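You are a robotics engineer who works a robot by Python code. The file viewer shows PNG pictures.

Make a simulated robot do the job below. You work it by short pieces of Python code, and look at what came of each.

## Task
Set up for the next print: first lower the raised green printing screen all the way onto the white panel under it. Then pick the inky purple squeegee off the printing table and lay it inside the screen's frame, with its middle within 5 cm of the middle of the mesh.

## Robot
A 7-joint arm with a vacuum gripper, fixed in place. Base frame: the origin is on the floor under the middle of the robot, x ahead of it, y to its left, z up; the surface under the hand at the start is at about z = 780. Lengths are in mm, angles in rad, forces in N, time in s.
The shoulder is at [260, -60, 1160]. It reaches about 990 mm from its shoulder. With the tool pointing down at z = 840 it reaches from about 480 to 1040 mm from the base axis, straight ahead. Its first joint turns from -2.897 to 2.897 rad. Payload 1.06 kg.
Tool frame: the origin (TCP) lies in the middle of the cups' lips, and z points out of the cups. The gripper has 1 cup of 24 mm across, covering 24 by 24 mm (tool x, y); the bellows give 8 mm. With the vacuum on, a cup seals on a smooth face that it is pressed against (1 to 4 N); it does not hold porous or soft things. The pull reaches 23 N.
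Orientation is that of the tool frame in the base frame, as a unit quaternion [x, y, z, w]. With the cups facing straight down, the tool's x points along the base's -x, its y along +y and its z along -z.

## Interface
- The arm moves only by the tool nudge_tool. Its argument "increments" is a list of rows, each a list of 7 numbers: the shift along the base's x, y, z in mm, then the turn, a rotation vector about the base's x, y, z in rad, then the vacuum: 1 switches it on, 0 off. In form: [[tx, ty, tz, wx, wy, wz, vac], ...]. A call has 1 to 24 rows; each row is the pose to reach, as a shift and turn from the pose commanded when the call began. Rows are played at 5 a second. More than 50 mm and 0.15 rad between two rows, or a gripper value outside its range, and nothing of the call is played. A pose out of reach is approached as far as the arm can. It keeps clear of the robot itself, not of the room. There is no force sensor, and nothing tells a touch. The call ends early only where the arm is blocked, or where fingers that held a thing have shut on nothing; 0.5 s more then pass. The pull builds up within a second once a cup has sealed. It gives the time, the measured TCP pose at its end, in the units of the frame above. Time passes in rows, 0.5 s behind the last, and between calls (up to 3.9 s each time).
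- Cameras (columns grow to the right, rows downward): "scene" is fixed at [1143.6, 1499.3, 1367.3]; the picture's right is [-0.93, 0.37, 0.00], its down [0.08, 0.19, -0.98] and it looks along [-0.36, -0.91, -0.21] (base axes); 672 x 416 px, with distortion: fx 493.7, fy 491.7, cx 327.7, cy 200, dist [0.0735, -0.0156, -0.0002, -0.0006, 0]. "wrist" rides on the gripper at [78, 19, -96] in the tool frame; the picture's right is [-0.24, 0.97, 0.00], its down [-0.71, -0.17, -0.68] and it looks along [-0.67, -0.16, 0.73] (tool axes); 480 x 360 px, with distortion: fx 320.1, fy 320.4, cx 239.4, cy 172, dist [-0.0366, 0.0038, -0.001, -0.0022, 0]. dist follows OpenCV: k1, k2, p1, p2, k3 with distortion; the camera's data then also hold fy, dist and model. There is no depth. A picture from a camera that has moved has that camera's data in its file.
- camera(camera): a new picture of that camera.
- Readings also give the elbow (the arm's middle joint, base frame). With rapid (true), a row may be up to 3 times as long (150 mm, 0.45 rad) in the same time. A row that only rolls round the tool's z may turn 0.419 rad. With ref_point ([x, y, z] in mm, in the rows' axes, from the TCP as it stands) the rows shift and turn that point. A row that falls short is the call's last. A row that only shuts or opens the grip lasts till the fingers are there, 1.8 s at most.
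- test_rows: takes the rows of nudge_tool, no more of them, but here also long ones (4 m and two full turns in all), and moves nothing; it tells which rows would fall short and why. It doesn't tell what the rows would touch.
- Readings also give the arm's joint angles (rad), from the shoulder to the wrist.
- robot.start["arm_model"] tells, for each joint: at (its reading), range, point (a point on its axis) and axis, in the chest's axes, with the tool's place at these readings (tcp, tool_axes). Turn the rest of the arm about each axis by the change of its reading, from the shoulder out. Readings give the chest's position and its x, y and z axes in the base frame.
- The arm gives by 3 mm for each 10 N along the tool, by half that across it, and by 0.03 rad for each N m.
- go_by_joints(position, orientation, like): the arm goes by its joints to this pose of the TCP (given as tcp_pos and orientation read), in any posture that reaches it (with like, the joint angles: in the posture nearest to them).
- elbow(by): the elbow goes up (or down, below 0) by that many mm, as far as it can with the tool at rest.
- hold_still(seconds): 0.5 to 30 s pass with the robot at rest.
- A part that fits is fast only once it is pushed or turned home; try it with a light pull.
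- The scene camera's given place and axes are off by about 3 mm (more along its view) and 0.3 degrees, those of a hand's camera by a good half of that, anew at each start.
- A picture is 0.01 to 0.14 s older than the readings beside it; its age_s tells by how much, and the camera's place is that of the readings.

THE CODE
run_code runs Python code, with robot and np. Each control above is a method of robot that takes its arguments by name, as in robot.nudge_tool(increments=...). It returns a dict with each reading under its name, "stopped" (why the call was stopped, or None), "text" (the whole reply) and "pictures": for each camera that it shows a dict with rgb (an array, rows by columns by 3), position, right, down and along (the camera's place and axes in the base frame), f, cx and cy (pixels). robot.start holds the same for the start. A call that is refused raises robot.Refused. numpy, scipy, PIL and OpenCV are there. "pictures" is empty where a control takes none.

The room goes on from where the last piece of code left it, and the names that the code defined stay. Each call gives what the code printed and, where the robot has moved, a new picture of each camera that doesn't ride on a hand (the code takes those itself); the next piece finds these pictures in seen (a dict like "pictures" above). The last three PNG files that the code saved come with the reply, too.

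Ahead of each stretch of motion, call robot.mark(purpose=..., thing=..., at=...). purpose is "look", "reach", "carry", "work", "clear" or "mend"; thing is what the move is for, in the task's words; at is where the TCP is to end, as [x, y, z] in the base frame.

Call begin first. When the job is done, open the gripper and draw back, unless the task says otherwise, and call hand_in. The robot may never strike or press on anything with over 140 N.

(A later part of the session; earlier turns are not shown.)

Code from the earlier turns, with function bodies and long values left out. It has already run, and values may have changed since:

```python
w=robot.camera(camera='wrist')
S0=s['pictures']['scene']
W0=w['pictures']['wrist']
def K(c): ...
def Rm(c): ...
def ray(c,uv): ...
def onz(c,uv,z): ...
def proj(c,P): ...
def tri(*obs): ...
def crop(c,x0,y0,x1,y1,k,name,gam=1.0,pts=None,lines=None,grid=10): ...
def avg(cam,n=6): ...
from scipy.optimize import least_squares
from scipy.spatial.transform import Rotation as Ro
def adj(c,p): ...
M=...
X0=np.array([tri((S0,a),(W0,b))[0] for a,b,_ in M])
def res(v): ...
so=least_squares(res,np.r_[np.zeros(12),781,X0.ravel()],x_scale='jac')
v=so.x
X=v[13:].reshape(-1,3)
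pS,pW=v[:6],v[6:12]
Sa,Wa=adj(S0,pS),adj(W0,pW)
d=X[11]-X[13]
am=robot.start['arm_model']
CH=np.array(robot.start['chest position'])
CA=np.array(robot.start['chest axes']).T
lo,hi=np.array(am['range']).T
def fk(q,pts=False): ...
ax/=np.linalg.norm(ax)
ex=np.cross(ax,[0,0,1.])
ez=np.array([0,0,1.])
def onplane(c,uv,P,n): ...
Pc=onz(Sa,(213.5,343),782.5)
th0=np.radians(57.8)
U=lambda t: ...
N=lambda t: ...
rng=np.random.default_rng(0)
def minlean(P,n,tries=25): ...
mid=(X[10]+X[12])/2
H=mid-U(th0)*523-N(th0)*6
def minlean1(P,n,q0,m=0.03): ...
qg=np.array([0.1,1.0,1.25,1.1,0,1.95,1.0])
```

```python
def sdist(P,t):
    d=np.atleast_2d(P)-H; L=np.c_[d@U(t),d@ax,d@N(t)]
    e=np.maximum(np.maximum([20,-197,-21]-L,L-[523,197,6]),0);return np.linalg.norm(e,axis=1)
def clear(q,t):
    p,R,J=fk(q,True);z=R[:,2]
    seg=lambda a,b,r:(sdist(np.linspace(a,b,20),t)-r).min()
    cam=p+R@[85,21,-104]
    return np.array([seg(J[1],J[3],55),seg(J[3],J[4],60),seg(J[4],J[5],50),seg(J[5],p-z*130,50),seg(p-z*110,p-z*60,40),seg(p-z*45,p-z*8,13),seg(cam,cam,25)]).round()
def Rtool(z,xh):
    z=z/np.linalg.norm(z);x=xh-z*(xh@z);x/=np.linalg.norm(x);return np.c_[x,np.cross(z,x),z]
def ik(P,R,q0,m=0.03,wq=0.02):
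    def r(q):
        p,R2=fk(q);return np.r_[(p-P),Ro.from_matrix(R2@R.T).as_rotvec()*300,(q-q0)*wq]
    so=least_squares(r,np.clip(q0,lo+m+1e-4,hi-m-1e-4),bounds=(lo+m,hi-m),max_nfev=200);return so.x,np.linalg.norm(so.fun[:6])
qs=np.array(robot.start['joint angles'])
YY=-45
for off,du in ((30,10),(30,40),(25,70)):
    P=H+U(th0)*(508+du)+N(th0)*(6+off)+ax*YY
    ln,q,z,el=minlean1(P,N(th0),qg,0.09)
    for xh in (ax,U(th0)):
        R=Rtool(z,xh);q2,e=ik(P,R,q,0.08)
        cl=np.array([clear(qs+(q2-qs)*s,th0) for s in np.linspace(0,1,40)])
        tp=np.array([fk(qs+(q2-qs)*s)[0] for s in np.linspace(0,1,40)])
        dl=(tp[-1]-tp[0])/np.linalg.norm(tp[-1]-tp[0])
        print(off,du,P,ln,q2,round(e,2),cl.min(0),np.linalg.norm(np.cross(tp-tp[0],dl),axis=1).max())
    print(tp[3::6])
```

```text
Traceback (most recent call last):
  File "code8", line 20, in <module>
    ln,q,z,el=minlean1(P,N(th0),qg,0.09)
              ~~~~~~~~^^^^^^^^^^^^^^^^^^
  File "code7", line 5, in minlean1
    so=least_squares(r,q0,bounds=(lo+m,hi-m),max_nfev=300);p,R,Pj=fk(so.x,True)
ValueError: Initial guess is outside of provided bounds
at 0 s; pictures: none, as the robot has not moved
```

```python
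qg[5]=1.88
for off,du in ((30,10),(30,40),(25,70)):
    P=H+U(th0)*(508+du)+N(th0)*(6+off)+ax*YY
    ln,q,z,el=minlean1(P,N(th0),qg,0.09)
    for xh in (ax,U(th0)):
        R=Rtool(z,xh);q2,e=ik(P,R,q,0.08)
        cl=np.array([clear(qs+(q2-qs)*s,th0) for s in np.linspace(0,1,40)])
        tp=np.array([fk(qs+(q2-qs)*s)[0] for s in np.linspace(0,1,40)])
        dl=(tp[-1]-tp[0])/np.linalg.norm(tp[-1]-tp[0])
        print(off,du,P,ln,q2,round(e,2),cl.min(0),np.linalg.norm(np.cross(tp-tp[0],dl),axis=1).max())
    print(tp[3::6])
```

```text
30 10 [ 747.066  217.5   1261.166] 13.6 [0.063 0.886 1.088 1.058 0.093 1.927 2.677] 0.0 [172. 132. 125.  75.  23.   8.  75.] 95.9688362270251
30 10 [ 747.066  217.5   1261.166] 13.6 [0.113 0.94  1.238 1.078 0.005 1.919 1.208] 0.0 [166. 124. 119.  68.  18.   5. 121.] 105.96388392823758
[[ 373.611  362.628 1409.957]
 [ 418.011  384.531 1370.543]
 [ 474.609  391.379 1332.155]
 [ 539.297  380.417 1299.837]
 [ 608.744  349.664 1276.878]
 [ 679.663  296.508 1264.38 ]
 [ 747.066  217.5   1261.166]]
30 40 [ 731.086  217.954 1286.552] 13.6 [0.113 0.872 1.193 1.091 0.099 1.927 2.754] 0.0 [187. 148. 138.  85.  38.  28.  86.] 99.35863023739623
30 40 [ 731.086  217.954 1286.552] 13.6 [0.151 0.922 1.316 1.107 0.026 1.92  1.273] 0.0 [179. 141. 132.  79.  34.  27. 141.] 108.81183639516873
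[[ 372.011  362.275 1409.645]
 [ 413.172  383.659 1370.222]
 [ 466.47   390.388 1333.196]
 [ 528.049  379.864 1304.087]
 [ 595.032  349.956 1286.384]
 [ 664.447  297.441 1281.072]
 [ 731.086  217.954 1286.552]]
25 70 [ 710.877  218.528 1309.273] 12.9 [0.163 0.866 1.303 1.133 0.106 1.927 2.838] 0.0 [198. 162. 148.  92.  52.  51.  94.] 104.13253500431742
25 70 [ 710.877  218.528 1309.273] 12.9 [0.188 0.908 1.396 1.145 0.051 1.921 1.338] 0.0 [191. 155. 144.  89.  50.  50. 159.] 112.19465887655845
[[ 370.277  361.902 1408.928]
 [ 407.877  382.624 1368.746]
 [ 457.402  389.033 1332.477]
 [ 515.226  378.808 1306.157]
 [ 578.959  349.755 1293.464]
 [ 645.988  298.08  1295.207]
 [ 710.877  218.528 1309.273]]
at 0 s; pictures: none, as the robot has not moved
```

```python
roll=np.radians(72)
xh=lambda t:U(t)*np.cos(roll)+ax*np.sin(roll)
Ppre=H+U(th0)*(508+45)+N(th0)*(6+30)+ax*YY
ln,q,zpre,el=minlean1(Ppre,N(th0),qg,0.09)
Rpre=Rtool(zpre,xh(th0));q[6]=2.4;qpre,e=ik(Ppre,Rpre,q,0.08);print(Ppre,ln,qpre,e)
print(np.array([clear(qs+(qpre-qs)*s,th0) for s in np.linspace(0,1,60)]).min(0))
q=qpre
for t in [57.8,56,54,52,50,45,40,30,20,10,0]:
    t_=np.radians(t);P=H+U(t_)*508+N(t_)*6+ax*YY
    ln,q1,z,el=minlean1(P,N(t_),np.clip(q,lo+.091,hi-.091),0.09)
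    q,e=ik(P,Rtool(z,xh(t_)),q,0.08);J=fk(q,True)[2];print(t,P,ln,q,round(e,2),J[3],clear(q,t_))
```

```text
[ 728.423  218.03  1290.783] 13.7 [ 0.175  0.951  1.399  1.12  -0.013  1.918  2.555] 2.5385076514168223e-07
[176. 138. 131.  78.  35.  30.  94.]
57.8 [ 727.017  218.07  1236.718] 8.5 [ 0.15   1.012  1.358  1.179 -0.072  1.918  2.514] 0.0 [ 616.495  -74.478 1371.953] [155. 102.  94.  79.  19.  -5.  88.]
56 [ 713.55   218.452 1228.161] 4.9 [ 0.147  1.005  1.352  1.23  -0.082  1.919  2.511] 0.0 [ 615.284  -73.192 1374.06 ] [156. 107. 101.  80.  20.  -5.  85.]
54 [ 698.911  218.868 1218.162] 0.8 [ 0.141  1.001  1.346  1.283 -0.09   1.921  2.51 ] 0.0 [ 614.671  -71.073 1375.197] [157. 113. 109.  80.  20.  -5.  80.]
52 [ 684.63   219.274 1207.658] 0.0 [ 0.16   0.982  1.346  1.363 -0.104  1.861  2.499] 0.0 [ 610.185  -77.197 1382.009] [167. 126. 120.  80.  20.  -5.  79.]
50 [ 670.724  219.669 1196.662] 0.0 [ 0.181  0.957  1.342  1.445 -0.116  1.789  2.485] 0.0 [ 604.243  -83.281 1390.555] [178. 142. 130.  80.  20.  -5.  79.]
45 [ 637.709  220.607 1167.107] 0.0 [ 0.211  0.891  1.318  1.629 -0.142  1.61   2.454] 0.0 [ 588.303  -90.764 1411.892] [201. 180. 147.  80.  20.  -5.  79.]
40 [ 607.395  221.469 1134.787] 0.0 [ 0.215  0.826  1.281  1.789 -0.166  1.431  2.432] 0.0 [ 572.445  -88.938 1431.495] [217. 218. 148.  80.  20.  -5.  79.]
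30 [ 555.769  222.936 1062.851] 0.0 [ 0.149  0.737  1.183  2.065 -0.255  1.065  2.464] 0.0 [ 550.856  -66.322 1455.874] [238. 284. 148.  80.  20.  -5.  79.]
20 [517.414 224.026 983.039] 0.0 [-0.079  0.681  0.942  2.278 -0.401  0.672  2.585] 0.0 [ 534.829   -5.669 1466.199] [264. 343. 148.  80.  20.  -5.  79.]
10 [493.495 224.705 897.777] 0.0 [-0.602  0.692  0.408  2.406 -0.548  0.217  2.764] 0.0 [ 491.599  118.593 1454.732] [307. 385. 148.  80.  20.  -5.  79.]
0 [484.739 224.954 809.654] 0.0 [-1.139  0.929 -0.06   2.372 -0.293 -0.166  2.678] 0.0 [ 410.57   261.787 1375.477] [372. 386. 148.  80.  20.  -5.  79.]
at 0 s; pictures: none, as the robot has not moved
```

```python
robot.mark(purpose='reach',thing='green printing screen',at=Ppre.round(1).tolist())
r=robot.go_by_joints(position=Ppre.tolist(),orientation=Ro.from_matrix(Rpre).as_quat().tolist(),like=qpre.tolist())
print(r['text'])
cmdP,cmdR=Ppre.copy(),Rpre.copy()
W1=robot.camera(camera='wrist')['pictures']['wrist'];S1=robot.camera(camera='scene')['pictures']['scene'];r1=r
def frame_lines(t,H_=None):
    H_=H if H_ is None else H_
    p=lambda u,y,n:H_+U(t)*u+ax*y+N(t)*n
    L=[]
    for (u0,u1,y,n) in ((20,523,197,6),(51,492,166,6)):
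        L+=[(p(u0,-y,n),p(u1,-y,n)),(p(u1,-y,n),p(u1,y,n)),(p(u1,y,n),p(u0,y,n)),(p(u0,y,n),p(u0,-y,n))]
    L+=[(p(20,197,-21),p(523,197,-21))]
    return L
crop(adj(W1,pW),0,0,480,360,3,'a.png',0.7,lines=frame_lines(th0),pts=[H+U(th0)*508+N(th0)*6+ax*YY],grid=20)
crop(adj(S1,pS),220,70,360,200,8,'b.png',0.7,pts=[r['tcp_pos']])
```

```text
clock: 4.5
tcp_pos: [728.5, 216.6, 1291.3]
orientation: [0.571, 0.689, -0.171, -0.411]
joint angles: [0.152, 0.904, 1.309, 1.115, 0.045, 1.918, 2.501]
elbow: [595.3, -73.0, 1408.8]
chest position: [261.9, -0.1, 1159.9]
chest axes: [[1.0, -0.0001, -0.0013], [0.0001, 1.0, 0.0], [0.0013, 0.0, 1.0]]
at 4 s; pictures: scene, a.png, b.png
```

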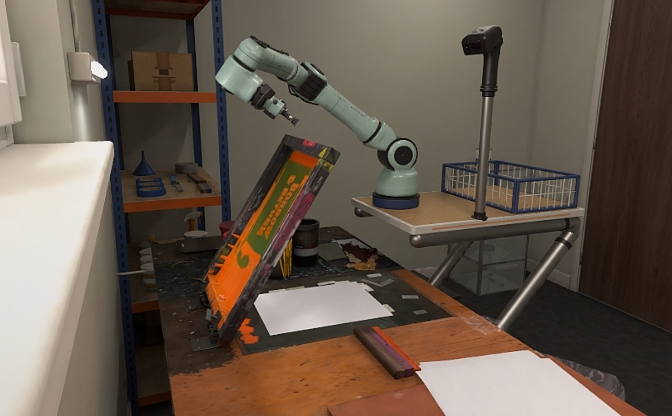

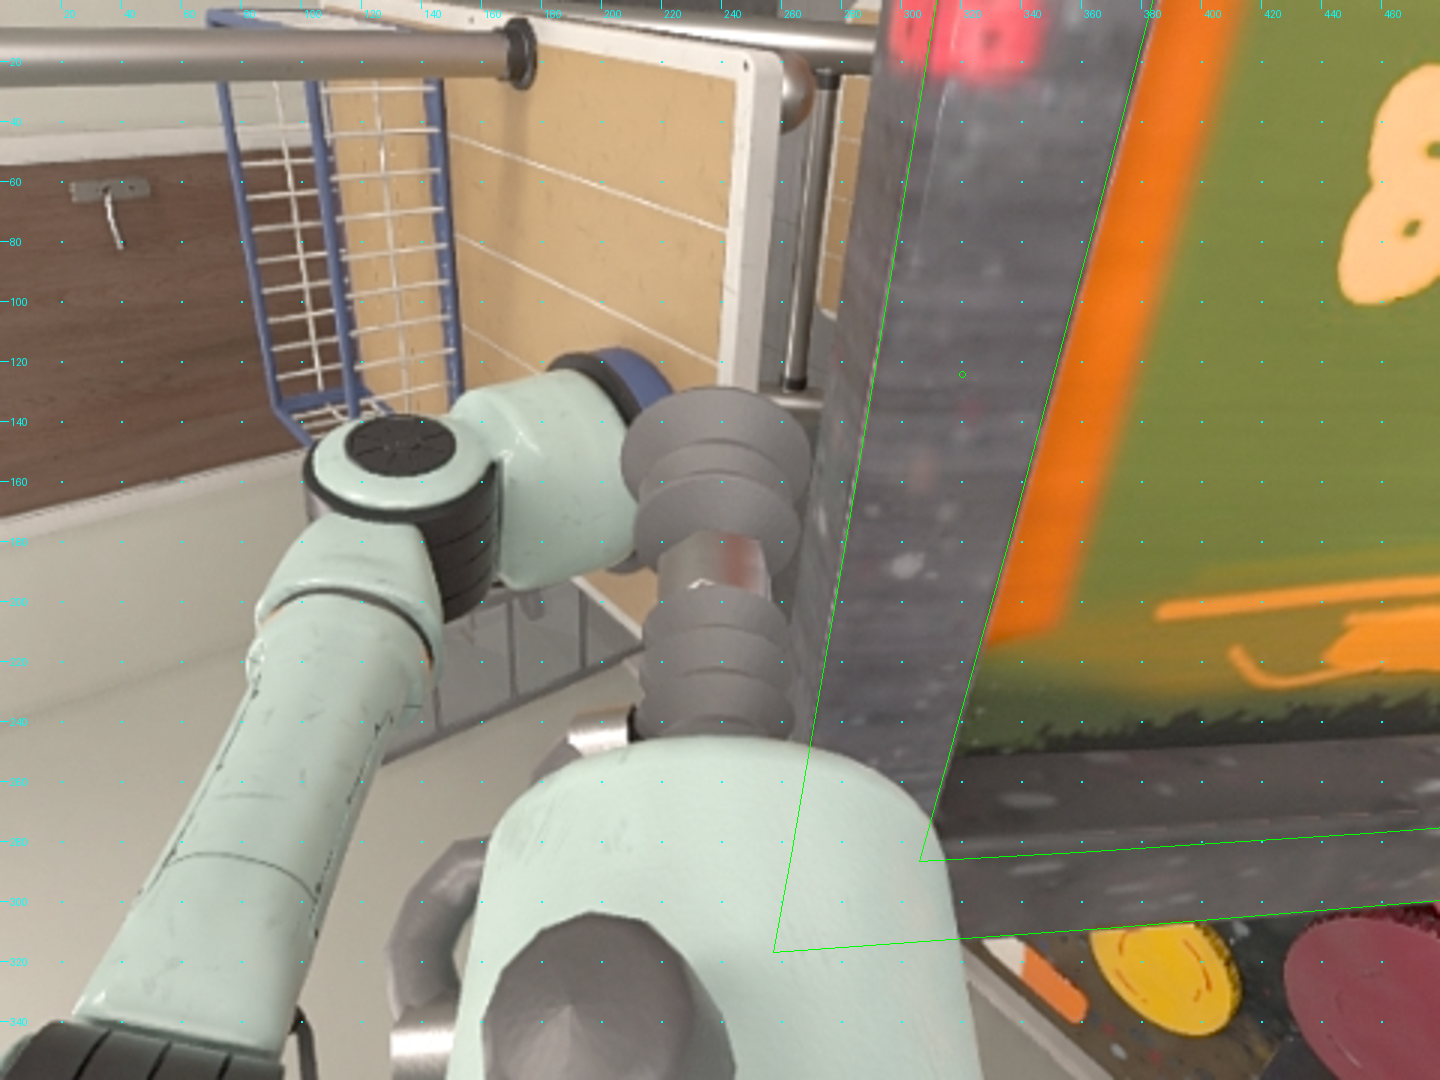

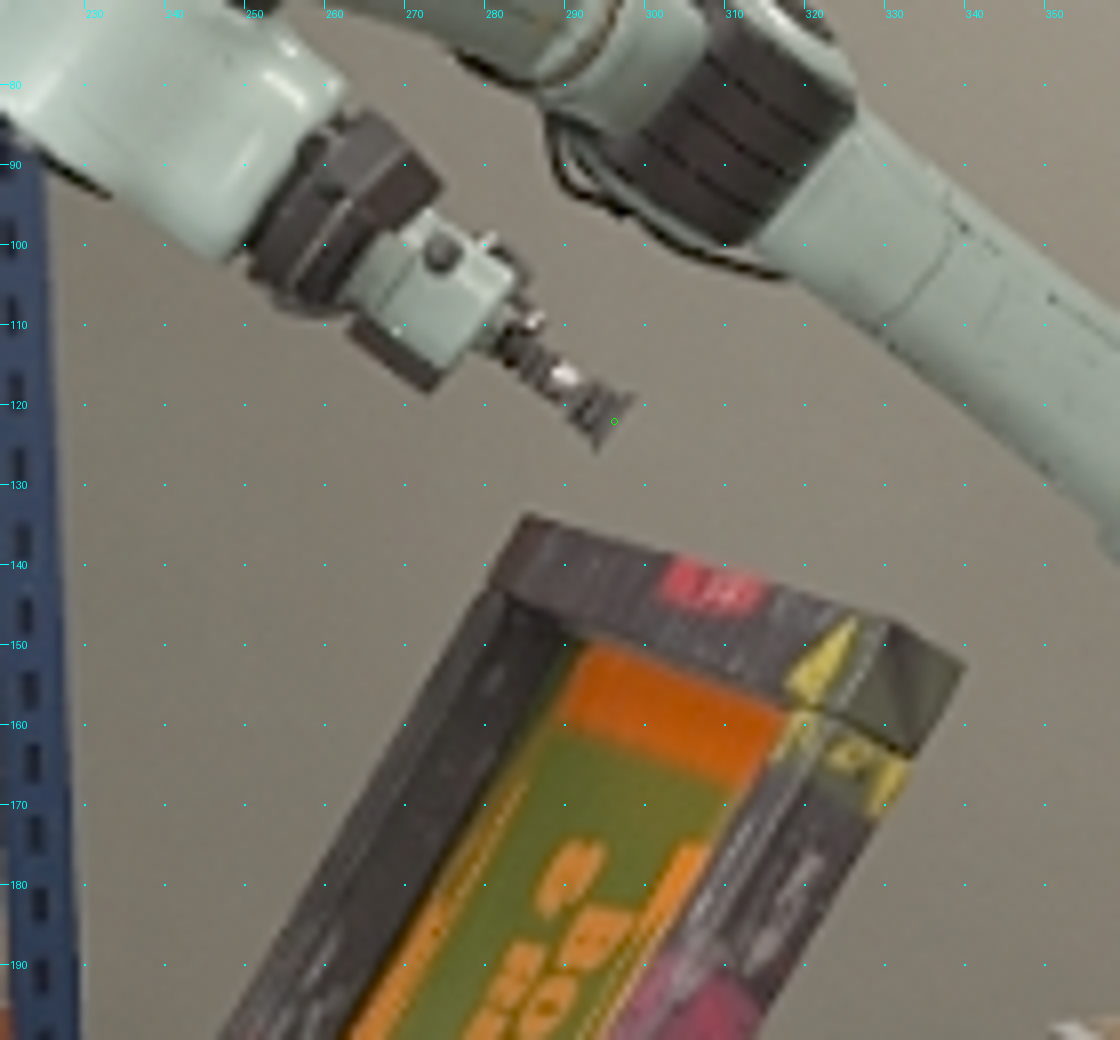

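```python
def rows_of(poses):
    return [list(map(float,np.r_[P-cmdP,Ro.from_matrix(R@cmdR.T).as_rotvec(),v])) for P,R,v in poses]
def play(poses):
    global cmdP,cmdR
    r=robot.nudge_tool(increments=rows_of(poses));print(r['text'],r['stopped'])
    cmdP,cmdR=poses[-1][0].copy(),poses[-1][1].copy()
    print('err',np.array(r['tcp_pos'])-cmdP,(Ro.from_quat(r['orientation'])*Ro.from_matrix(cmdR).inv()).as_rotvec())
    return r
q=np.array(r1['joint angles']);poses=[]
for t,du,off,v,m in [(57.8,34,28,0,.08),(57.8,17,22,0,.07),(57.8,5,14,0,.06),(57.8,0,7,0,.055),(57.8,0,2,1,.05),(57.8,0,-2,1,.05),(57.8,0,-5,1,.05),(57.5,0,-5,1,.05),(57.2,0,-5,1,.05)]:
    t_=np.radians(t);P=H+U(t_)*(507.5+du)+N(t_)*(6+off)+ax*YY
    ln,q1,z,el=minlean1(P,N(t_),np.clip(q,lo+m+.001,hi-m-.001),m)
    R=Rtool(z,xh(t_));q,e=ik(P,R,q1,m-.01);poses.append((P,R,v));print(P,ln,q,clear(q,t_))
print(robot.test_rows(increments=rows_of(poses))['text'])
```

```text
[ 732.856  217.904 1279.986] 12.8 [ 0.169  0.983  1.419  1.118 -0.052  1.927  2.563] [169. 127. 122. 108.  50.  28. 126.]
[ 736.837  217.791 1262.403] 11.2 [ 0.151  0.999  1.387  1.116 -0.068  1.937  2.537] [160. 115. 110. 100.  41.  17. 115.]
[ 736.462  217.801 1247.986] 9.4 [ 0.128  0.997  1.329  1.119 -0.055  1.947  2.501] [154. 107. 102.  92.  33.   9. 103.]
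[ 733.204  217.894 1240.025] 7.9 [ 0.12   0.999  1.31   1.131 -0.05   1.952  2.49 ] [151. 102.  97.  86.  26.   2.  95.]
[ 728.975  218.014 1237.36 ] 6.8 [ 0.116  0.998  1.301  1.143 -0.042  1.957  2.488] [150. 100.  95.  81.  22.  -3.  89.]
[ 725.591  218.11  1235.229] 6.1 [ 0.116  0.996  1.296  1.155 -0.037  1.957  2.487] [151.  99.  93.  77.  18.  -7.  84.]
[ 723.054  218.182 1233.63 ] 5.6 [ 0.116  0.995  1.293  1.163 -0.034  1.957  2.486] [151.  99.  92.  74.  15. -10.  80.]
[ 720.807  218.246 1232.213] 5.0 [ 0.113  0.991  1.286  1.171 -0.032  1.957  2.481] [151. 100.  94.  75.  15. -10.  80.]
[ 718.568  218.31  1230.784] 4.4 [ 0.11   0.986  1.277  1.179 -0.029  1.957  2.475] [152. 101.  95.  75.  15. -10.  79.]
every row is in reach
at 4 s; pictures: scene
```

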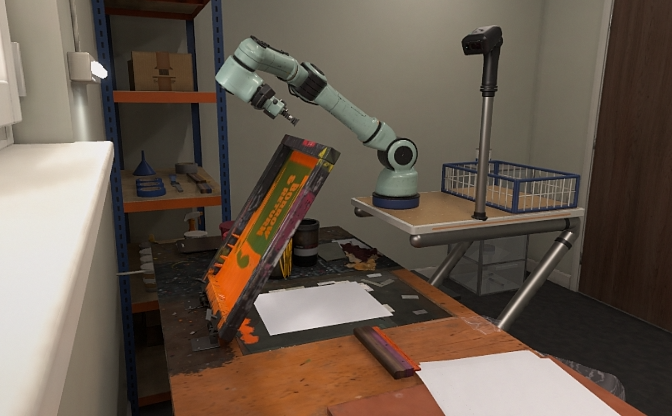

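```python
robot.mark(purpose='reach',thing='green printing screen',at=poses[-1][0].round(1).tolist())
r2=play(poses)
W2=robot.camera(camera='wrist')['pictures']['wrist'];S2=robot.camera(camera='scene')['pictures']['scene']
crop(adj(W2,pW),0,0,480,360,3,'a.png',0.7,lines=frame_lines(np.radians(57.2)),grid=20)
crop(adj(S2,pS),220,70,360,200,8,'b.png',0.7,pts=[r2['tcp_pos']],lines=frame_lines(th0))
```

```text
clock: 6.6
tcp_pos: [717.6, 218.9, 1231.2]
orientation: [0.542, 0.702, -0.244, -0.392]
joint angles: [0.106, 0.974, 1.262, 1.187, -0.016, 1.953, 2.466]
elbow: [611.0, -59.2, 1381.4]
joints allow a turn about the tool's z of: [0.873, -5.76]
chest position: [262.3, -0.2, 1159.9]
chest axes: [[1.0, 0.0, -0.0017], [0.0, 1.0, 0.0001], [0.0017, -0.0001, 1.0]] None
err [-0.968  0.59   0.416] [-0.002  0.001  0.005]
at 7 s; pictures: scene, a.png, b.png
```

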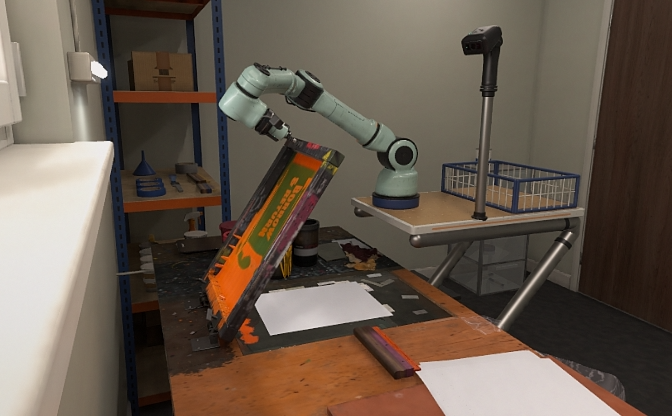

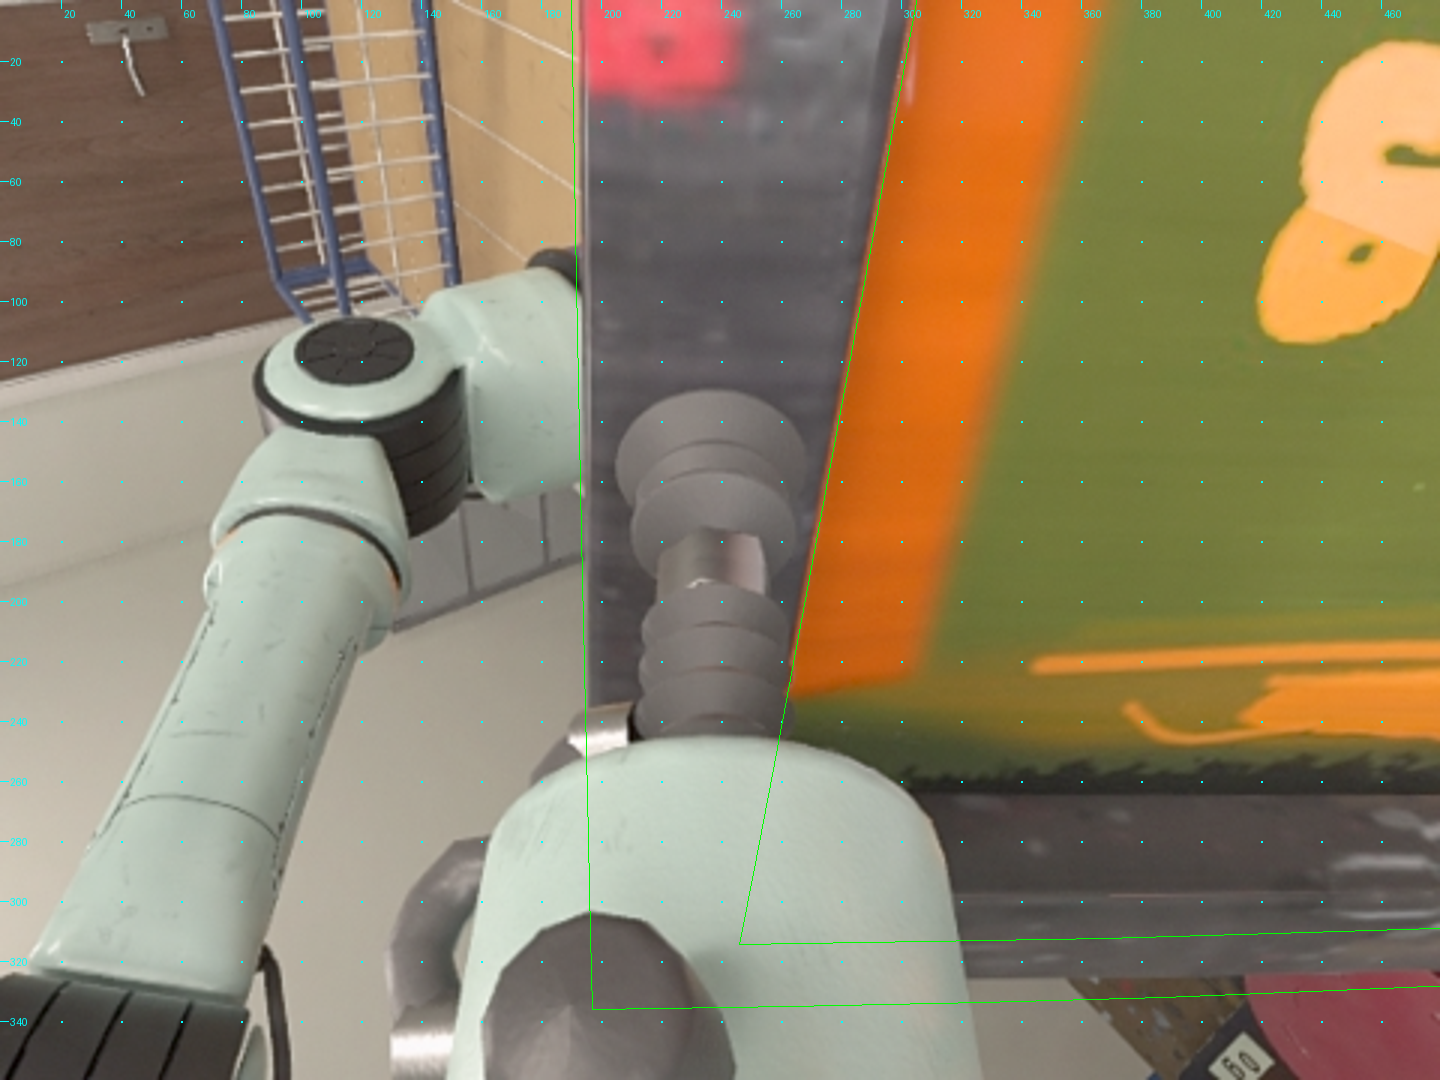

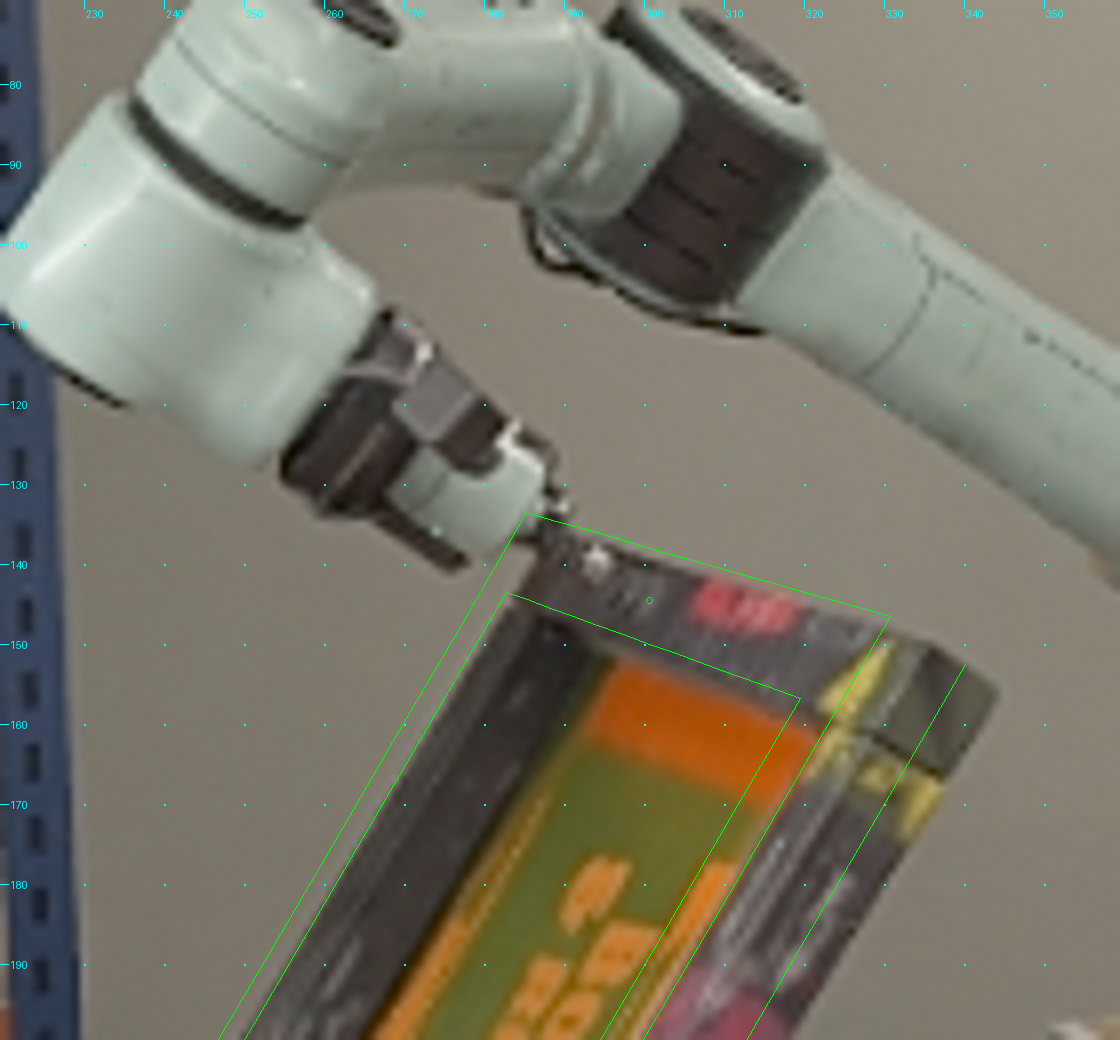

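```python
tc=np.radians(57.2);dl=Ro.from_matrix(Rtool(-N(tc),xh(tc)).T@cmdR).as_rotvec()
poses=[]
ts=[56,54.8,53,51]+list(np.arange(48.5,22,-2.5))+[21.3,19.5,18.4,18]
for t in ts:
    t_=np.radians(t);f=np.clip((t-53)/(56.63-53),0,1)
    poses.append((H+U(t_)*507.5+N(t_)*6+ax*YY,Rtool(-N(t_),xh(t_))@Ro.from_rotvec(dl*f).as_matrix(),1))
tx=robot.test_rows(increments=rows_of(poses))['text'];print(len(poses),tx)
if tx.startswith('every row'):
    robot.mark(purpose='work',thing='green printing screen',at=poses[-1][0].round(1).tolist())
    r3=play(poses)
    W3=robot.camera(camera='wrist')['pictures']['wrist'];S3=robot.camera(camera='scene')['pictures']['scene']
    crop(adj(W3,pW),0,0,480,360,3,'a.png',0.7,lines=frame_lines(np.radians(18)),grid=20)
    crop(adj(S3,pS),180,170,460,390,5,'b.png',0.7,pts=[r3['tcp_pos']],lines=frame_lines(np.radians(18)))
```

```text
19 every row is in reach
clock: 10.8
tcp_pos: [511.2, 223.4, 965.7]
orientation: [0.592, 0.79, -0.092, -0.129]
joint angles: [-0.133, 0.689, 0.892, 2.318, -0.475, 0.593, 2.658]
elbow: [537.0, 8.7, 1463.2]
joints allow a turn about the tool's z of: [1.92, -6.283]
chest position: [261.4, -0.3, 1160.1]
chest axes: [[1.0, -0.0001, -0.0009], [0.0001, 1.0, 0.0001], [0.0009, -0.0001, 1.0]] None
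err [-0.72  -0.782 -0.487] [-0.002  0.004 -0.001]
at 11 s; pictures: scene, a.png, b.png
```

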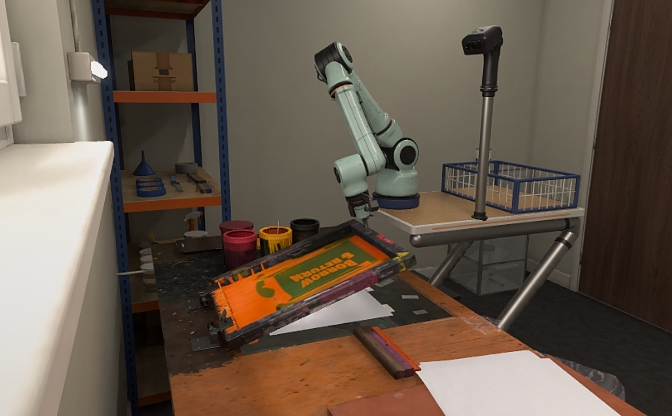

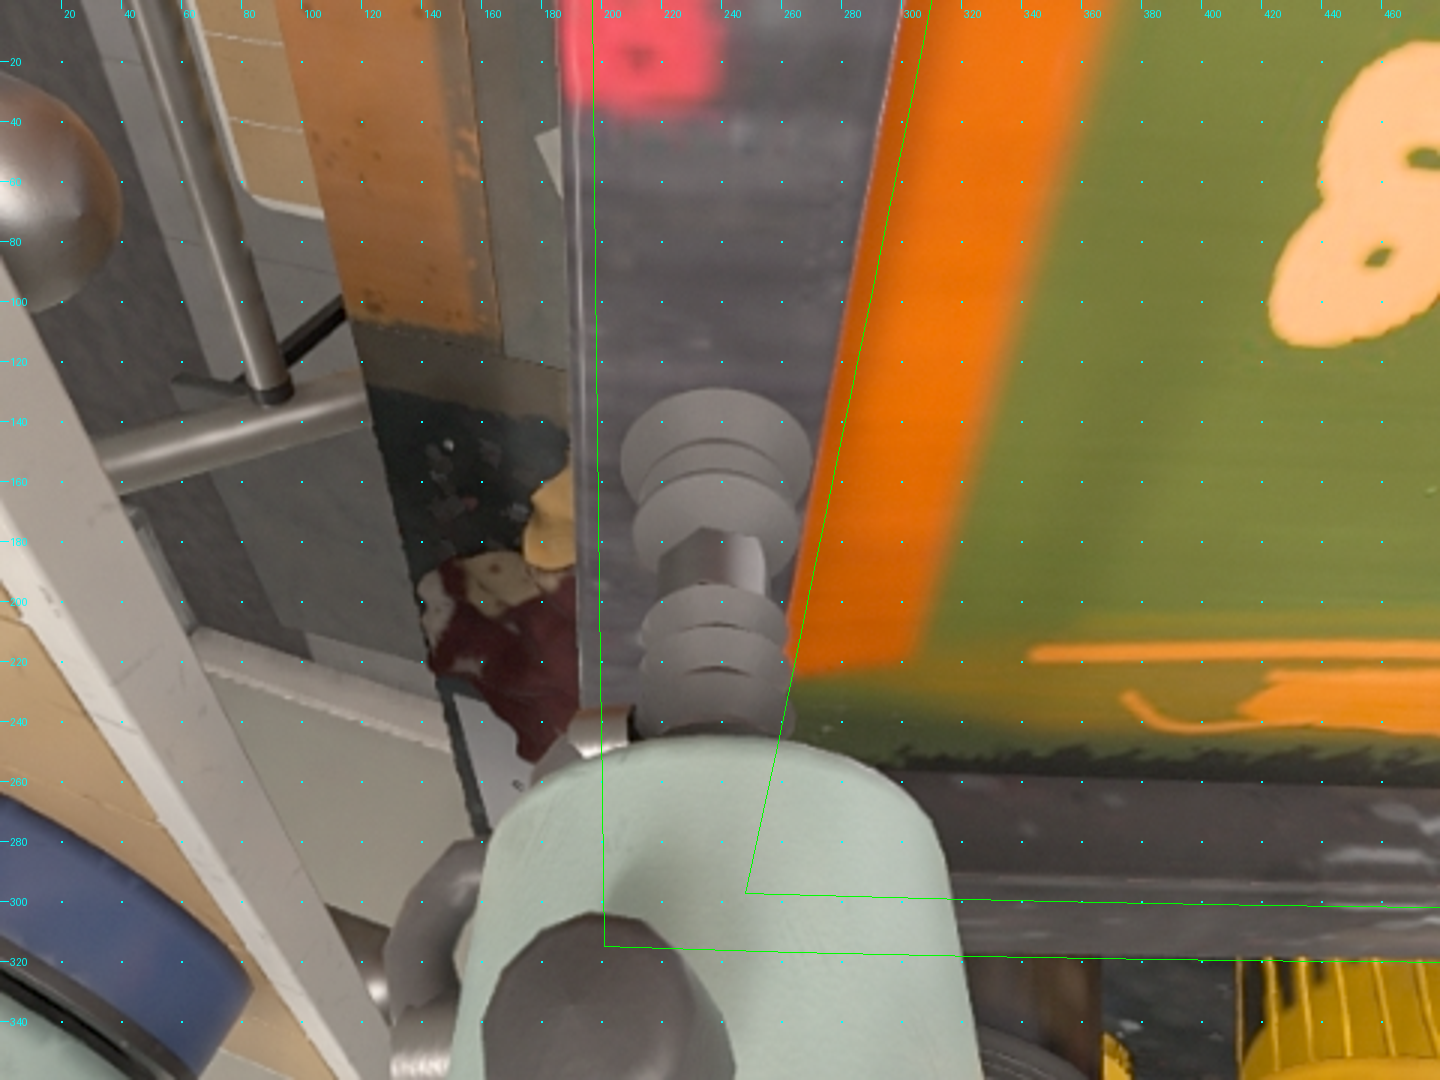

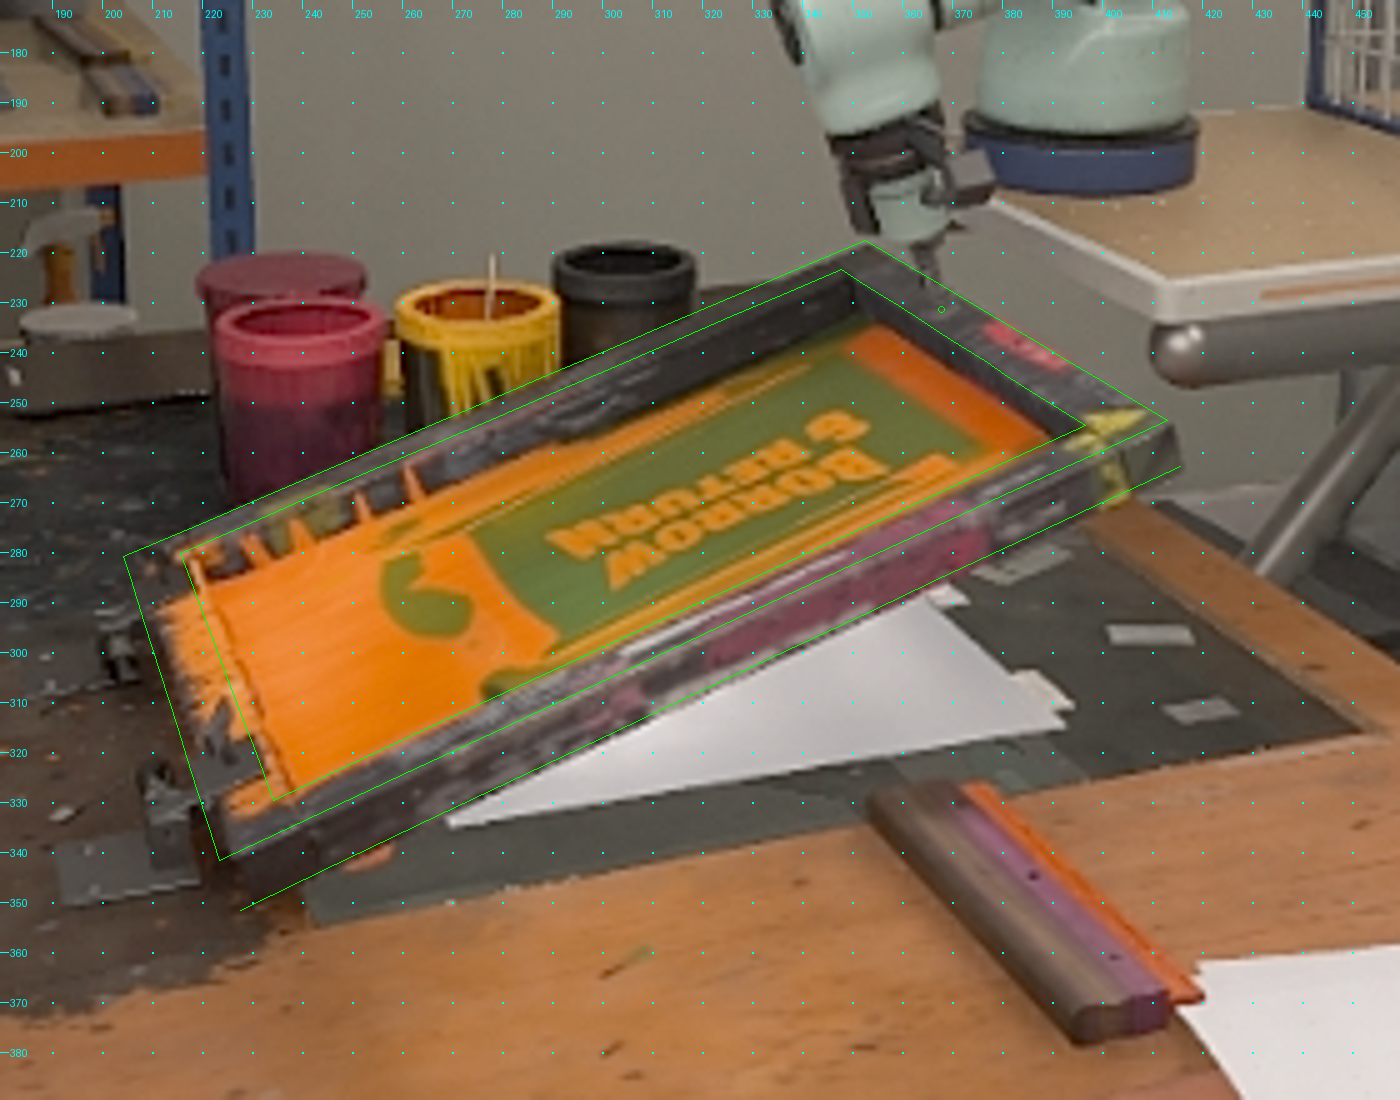

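```python
for uv,z in [((314.6,43.8),791),((315.8,53),798.5),((316.7,62),798.5),((317.5,70.5),792),((407,23.7),791),((407.6,33),798.5),((406.7,44),797),((406,52),792)]:
    P=onz(Wa,uv,z);print(uv,P,(P-H)@ax)
for uv,z in [((377,325.5),791),((370,325.5),798.5),((356,326.8),797)]:
    P=onz(Sa,uv,z);print(uv,P,(P-H)@ax)
S3a=adj(S3,pS);W3a=adj(W3,pW);t_=np.radians(18)
for uv in [(185.5,20),(190,140),(193,235),(295,20),(273,140),(263,200),(400,319),(470,320),(400,290)]:
    P=onplane(W3a,uv,np.array(r3['tcp_pos']),N(t_))-H;print(uv,P@U(t_),P@ax)
crop(S3a,380,235,430,285,16,'a.png',0.7,grid=5)
crop(S3a,195,305,255,360,16,'b.png',0.5,grid=5)
```

```text
(314.6, 43.8) [602.408 467.734 791.   ] 201.02392171902318
(315.8, 53) [621.413 467.571 798.5  ] 201.40056166286627
(316.7, 62) [643.908 467.841 798.5  ] 202.3103199981699
(317.5, 70.5) [669.376 468.915 792.   ] 204.1068522437811
(407, 23.7) [603.867 673.374 791.   ] 406.62298242555664
(407.6, 33) [622.06  673.614 798.5  ] 407.37926940466036
(406.7, 44) [648.454 674.778 797.   ] 409.2924885148664
(406, 52) [670.51  677.217 792.   ] 412.35713228861266
(377, 325.5) [600.298 464.899 791.   ] 198.13060770201542
(370, 325.5) [623.694 472.163 798.5  ] 206.05545304921787
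(356, 326.8) [657.976 463.321 797.   ] 198.19113683107088
(185.5, 20) 526.4217227750797 4.362506672751355
(190, 140) 526.3238456827404 -39.10069789087591
(193, 235) 526.5771463746552 -100.01228568709934
(295, 20) 495.0375657818644 6.84781461227189
(273, 140) 495.01704641460003 -36.67767484421957
(263, 200) 494.4630731468013 -70.73854129322916
(400, 319) 373.1760063610043 -197.4840661135304
(470, 320) 315.25404941285797 -198.17955521231113
(400, 290) 393.75654914270507 -151.63880537608472
at 11 s; pictures: a.png, b.png
```

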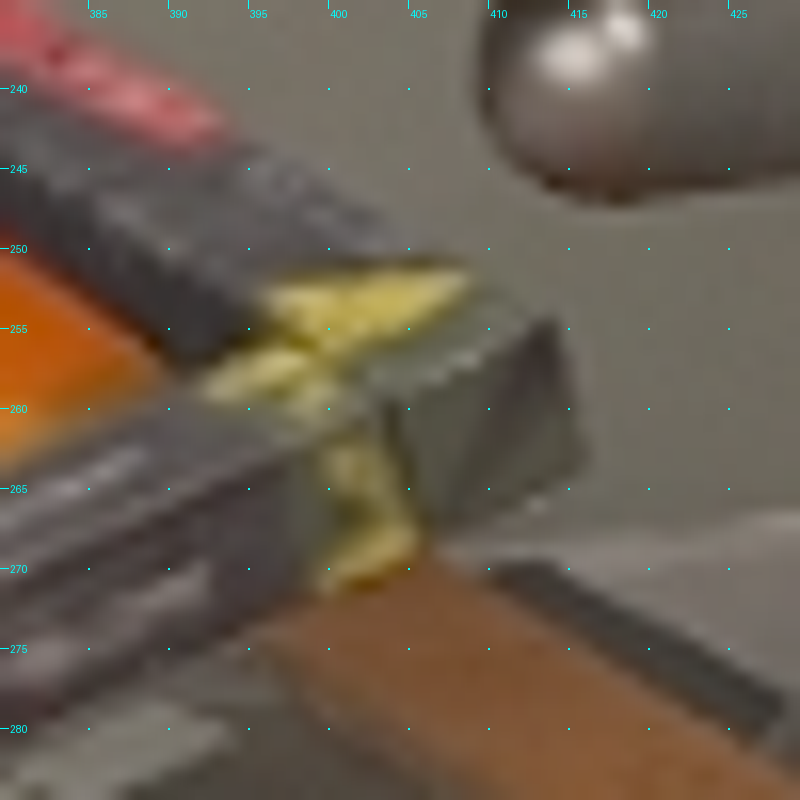

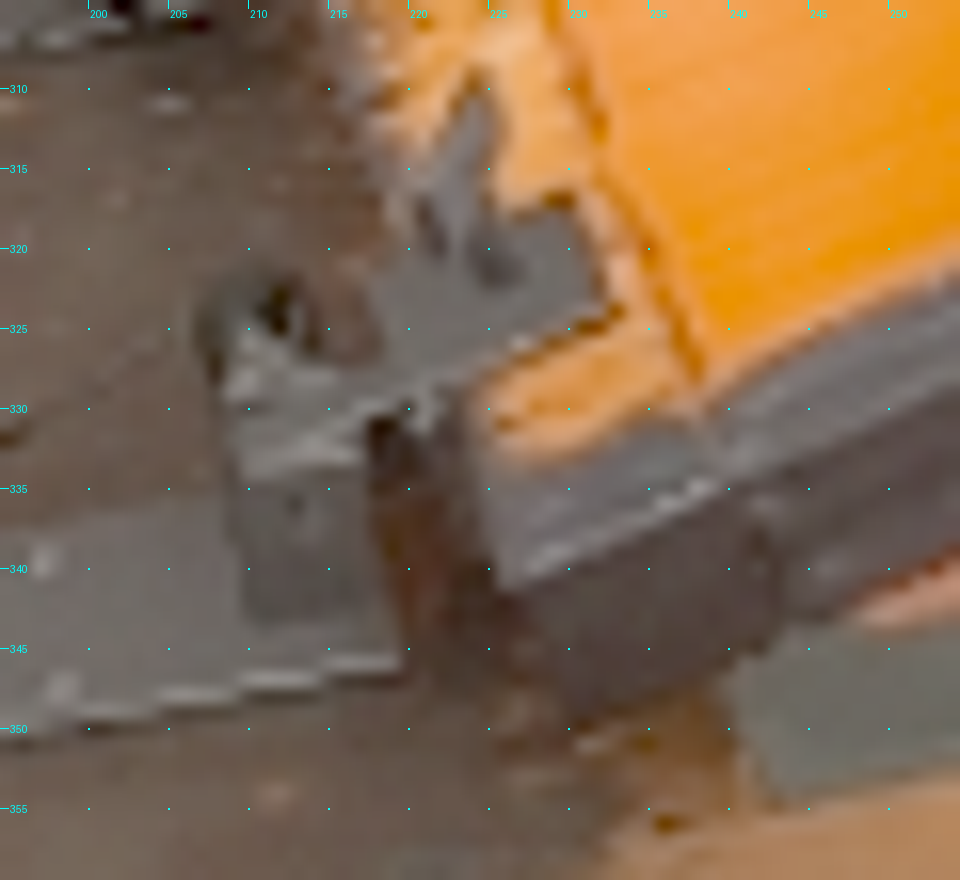

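```python
H2=H+np.array([-2.5,0,-3.6])
poses=[]
for t,u in [(17,507.2),(15.2,508),(13,508.5),(10.7,508.7),(8.4,508.7),(6.2,508.7),(4.3,508.7),(2.8,508.7),(1.7,508.7),(0.9,508.7),(0.3,508.7),(-0.2,508.7),(-0.65,508.7)]:
    t_=np.radians(t);tr=max(t_,0)
    poses.append((H2+U(t_)*u+N(t_)*10+ax*YY,Rtool(-N(tr),xh(tr)),1))
print(poses[0][0]-cmdP,poses[-1][0])
tx=robot.test_rows(increments=rows_of(poses))['text'];print(len(poses),tx)
if tx.startswith('every row'):
    robot.mark(purpose='work',thing='green printing screen',at=poses[-1][0].round(1).tolist())
    r4=play(poses)
    W4=robot.camera(camera='wrist')['pictures']['wrist'];S4=robot.camera(camera='scene')['pictures']['scene']
    Hc=H2+U(0)*1.7+N(0)*4
    crop(adj(W4,pW),0,0,480,360,3,'a.png',0.7,lines=frame_lines(0,Hc),grid=20)
    crop(adj(S4,pS),180,220,460,390,5,'b.png',0.7,pts=[r4['tcp_pos']],lines=frame_lines(0,Hc))
```

```text
[-3.806  0.037 -8.278] [481.458 224.976 804.283]
13 every row is in reach
clock: 14.3
tcp_pos: [482.5, 225.1, 811.1]
orientation: [0.599, 0.801, 0.0, -0.002]
joint angles: [-1.127, 0.923, -0.037, 2.361, -0.222, -0.147, 2.611]
elbow: [415.2, 259.4, 1378.7]
joints allow a turn about the tool's z of: [1.92, -6.109]
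chest position: [261.1, 0.7, 1159.9]
chest axes: [[1.0, 0.0, -0.0006], [0.0, 1.0, -0.0001], [0.0006, 0.0001, 1.0]] None
err [1.042 0.124 6.817] [0.002 0.003 0.001]
at 14 s; pictures: scene, a.png, b.png
```

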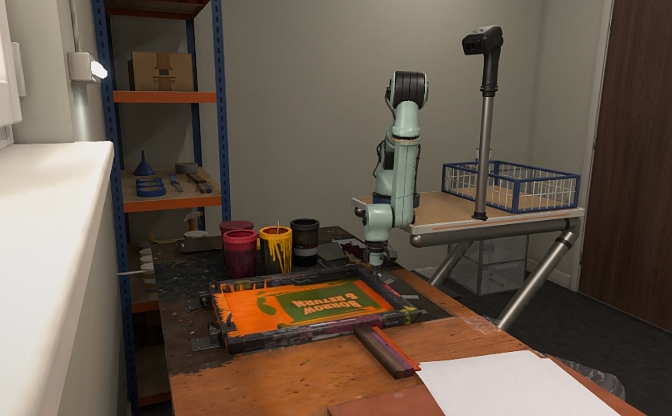

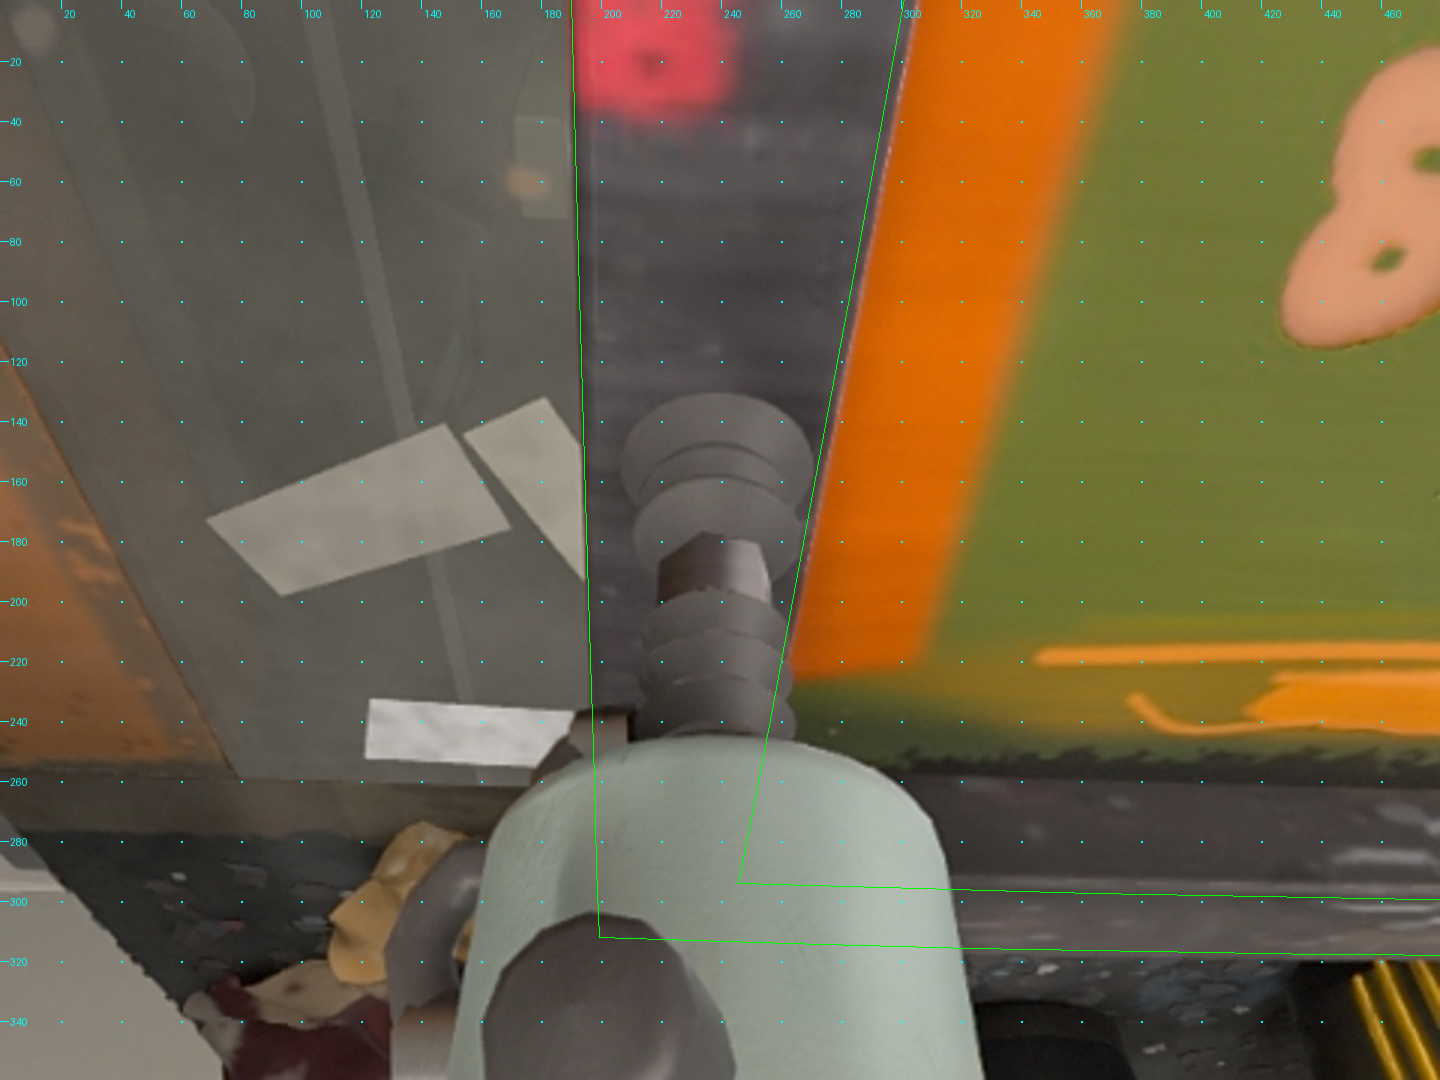

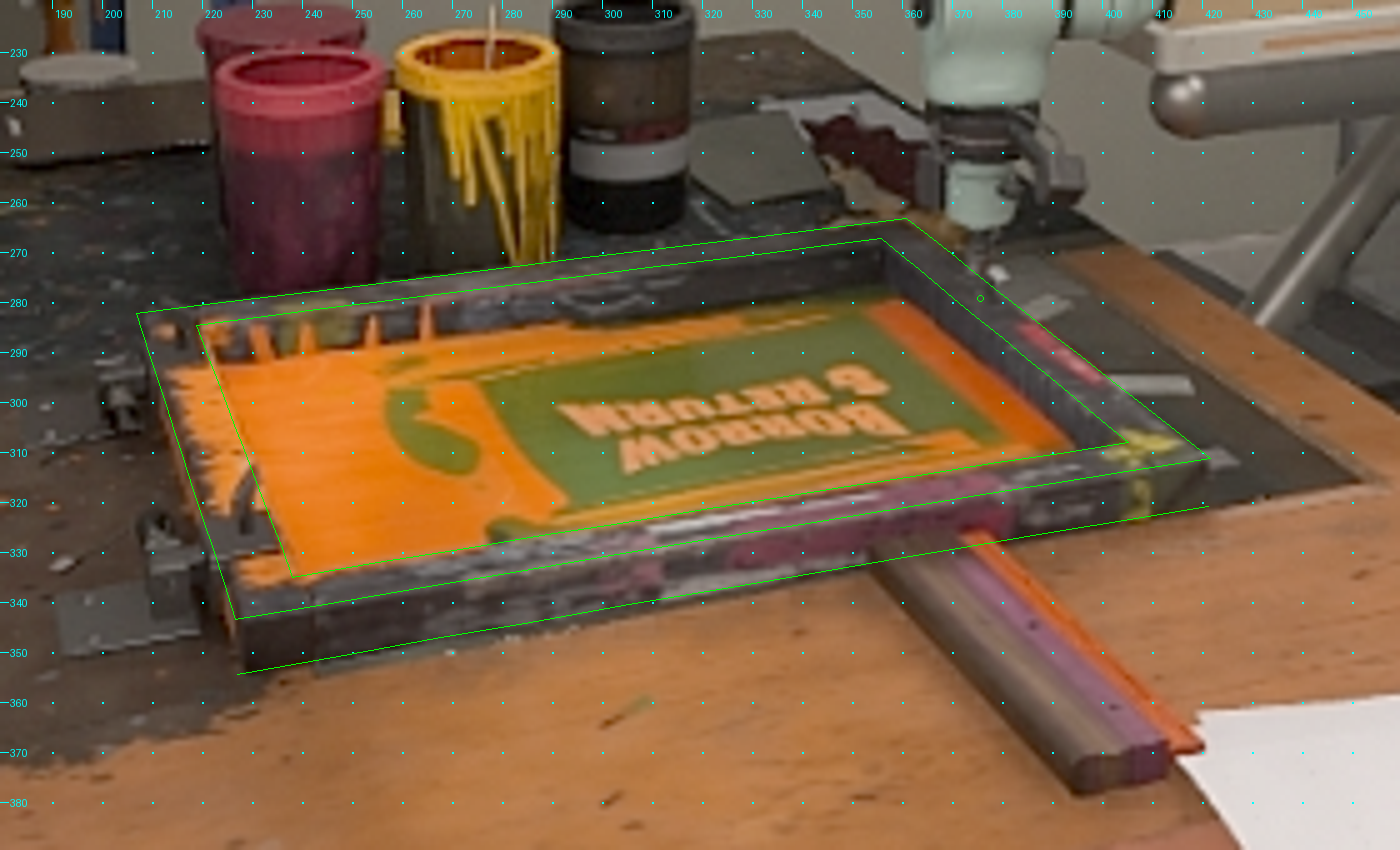

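```python
from scipy.interpolate import splprep,splev
def path(ctrl,n):
    ctrl=np.array(ctrl,float);k=len(ctrl)-1
    from math import comb
    s=np.linspace(0,1,400);B=sum(comb(k,i)*(s**i*(1-s)**(k-i))[:,None]*ctrl[i] for i in range(k+1))
    L=np.r_[0,np.cumsum(np.linalg.norm(np.diff(B,axis=0),axis=1))]
    tt=np.arange(1,n+1)/n;f=0.25*tt+0.75*(1-np.cos(np.pi*tt))/2
    return np.c_[[np.interp(f*L[-1],L,B[:,i]) for i in range(3)]].T
R0=cmdR.copy();P0=cmdP.copy()
up=P0+[0,0,16]
Ph=np.array([634,570.5,838.])
p1=[(P0,R0,0),(P0+[0,0,4],R0,0),(P0+[0,0,8],R0,0),(up,R0,0)]
p2=[(P,R0,0) for P in path([up,up+[0,0,80],Ph+[-10,-25,60],Ph],14)]
tx=robot.test_rows(increments=rows_of(p1+p2))['text'];print(tx,np.array([p[0] for p in p2]))
if tx.startswith('every row'):
    robot.mark(purpose='clear',thing='green printing screen',at=up.round(1).tolist())
    play(p1)
    Wr=robot.camera(camera='wrist')['pictures']['wrist']
    crop(adj(Wr,pW),0,0,480,360,2,'a.png',0.7,lines=frame_lines(0,Hc+[0,0,1.5]),grid=20)
```

```text
every row is in reach [[482.396 227.086 831.143]
 [487.132 237.738 845.552]
 [496.123 257.973 858.354]
 [508.326 285.446 868.283]
 [522.845 318.153 875.399]
 [538.9   354.342 879.84 ]
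 [555.722 392.297 881.719]
 [572.544 430.295 881.143]
 [588.607 466.638 878.228]
 [603.187 499.696 873.11 ]
 [615.602 527.944 865.949]
 [625.214 549.946 856.985]
 [631.415 564.317 846.859]
 [634.    570.5   838.   ]]
clock: 16.6
tcp_pos: [480.7, 225.6, 821.0]
orientation: [0.599, 0.801, -0.001, -0.003]
joint angles: [-1.127, 0.894, -0.031, 2.377, -0.211, -0.131, 2.602]
elbow: [407.3, 251.0, 1387.1]
joints allow a turn about the tool's z of: [1.92, -6.283]
chest position: [260.1, 0.8, 1159.7]
chest axes: [[1.0, 0.0, -0.001], [0.0, 1.0, -0.0006], [0.001, 0.0006, 1.0]] None
err [-0.758  0.624  0.717] [0.002 0.006 0.001]
at 17 s; pictures: scene, a.png
```

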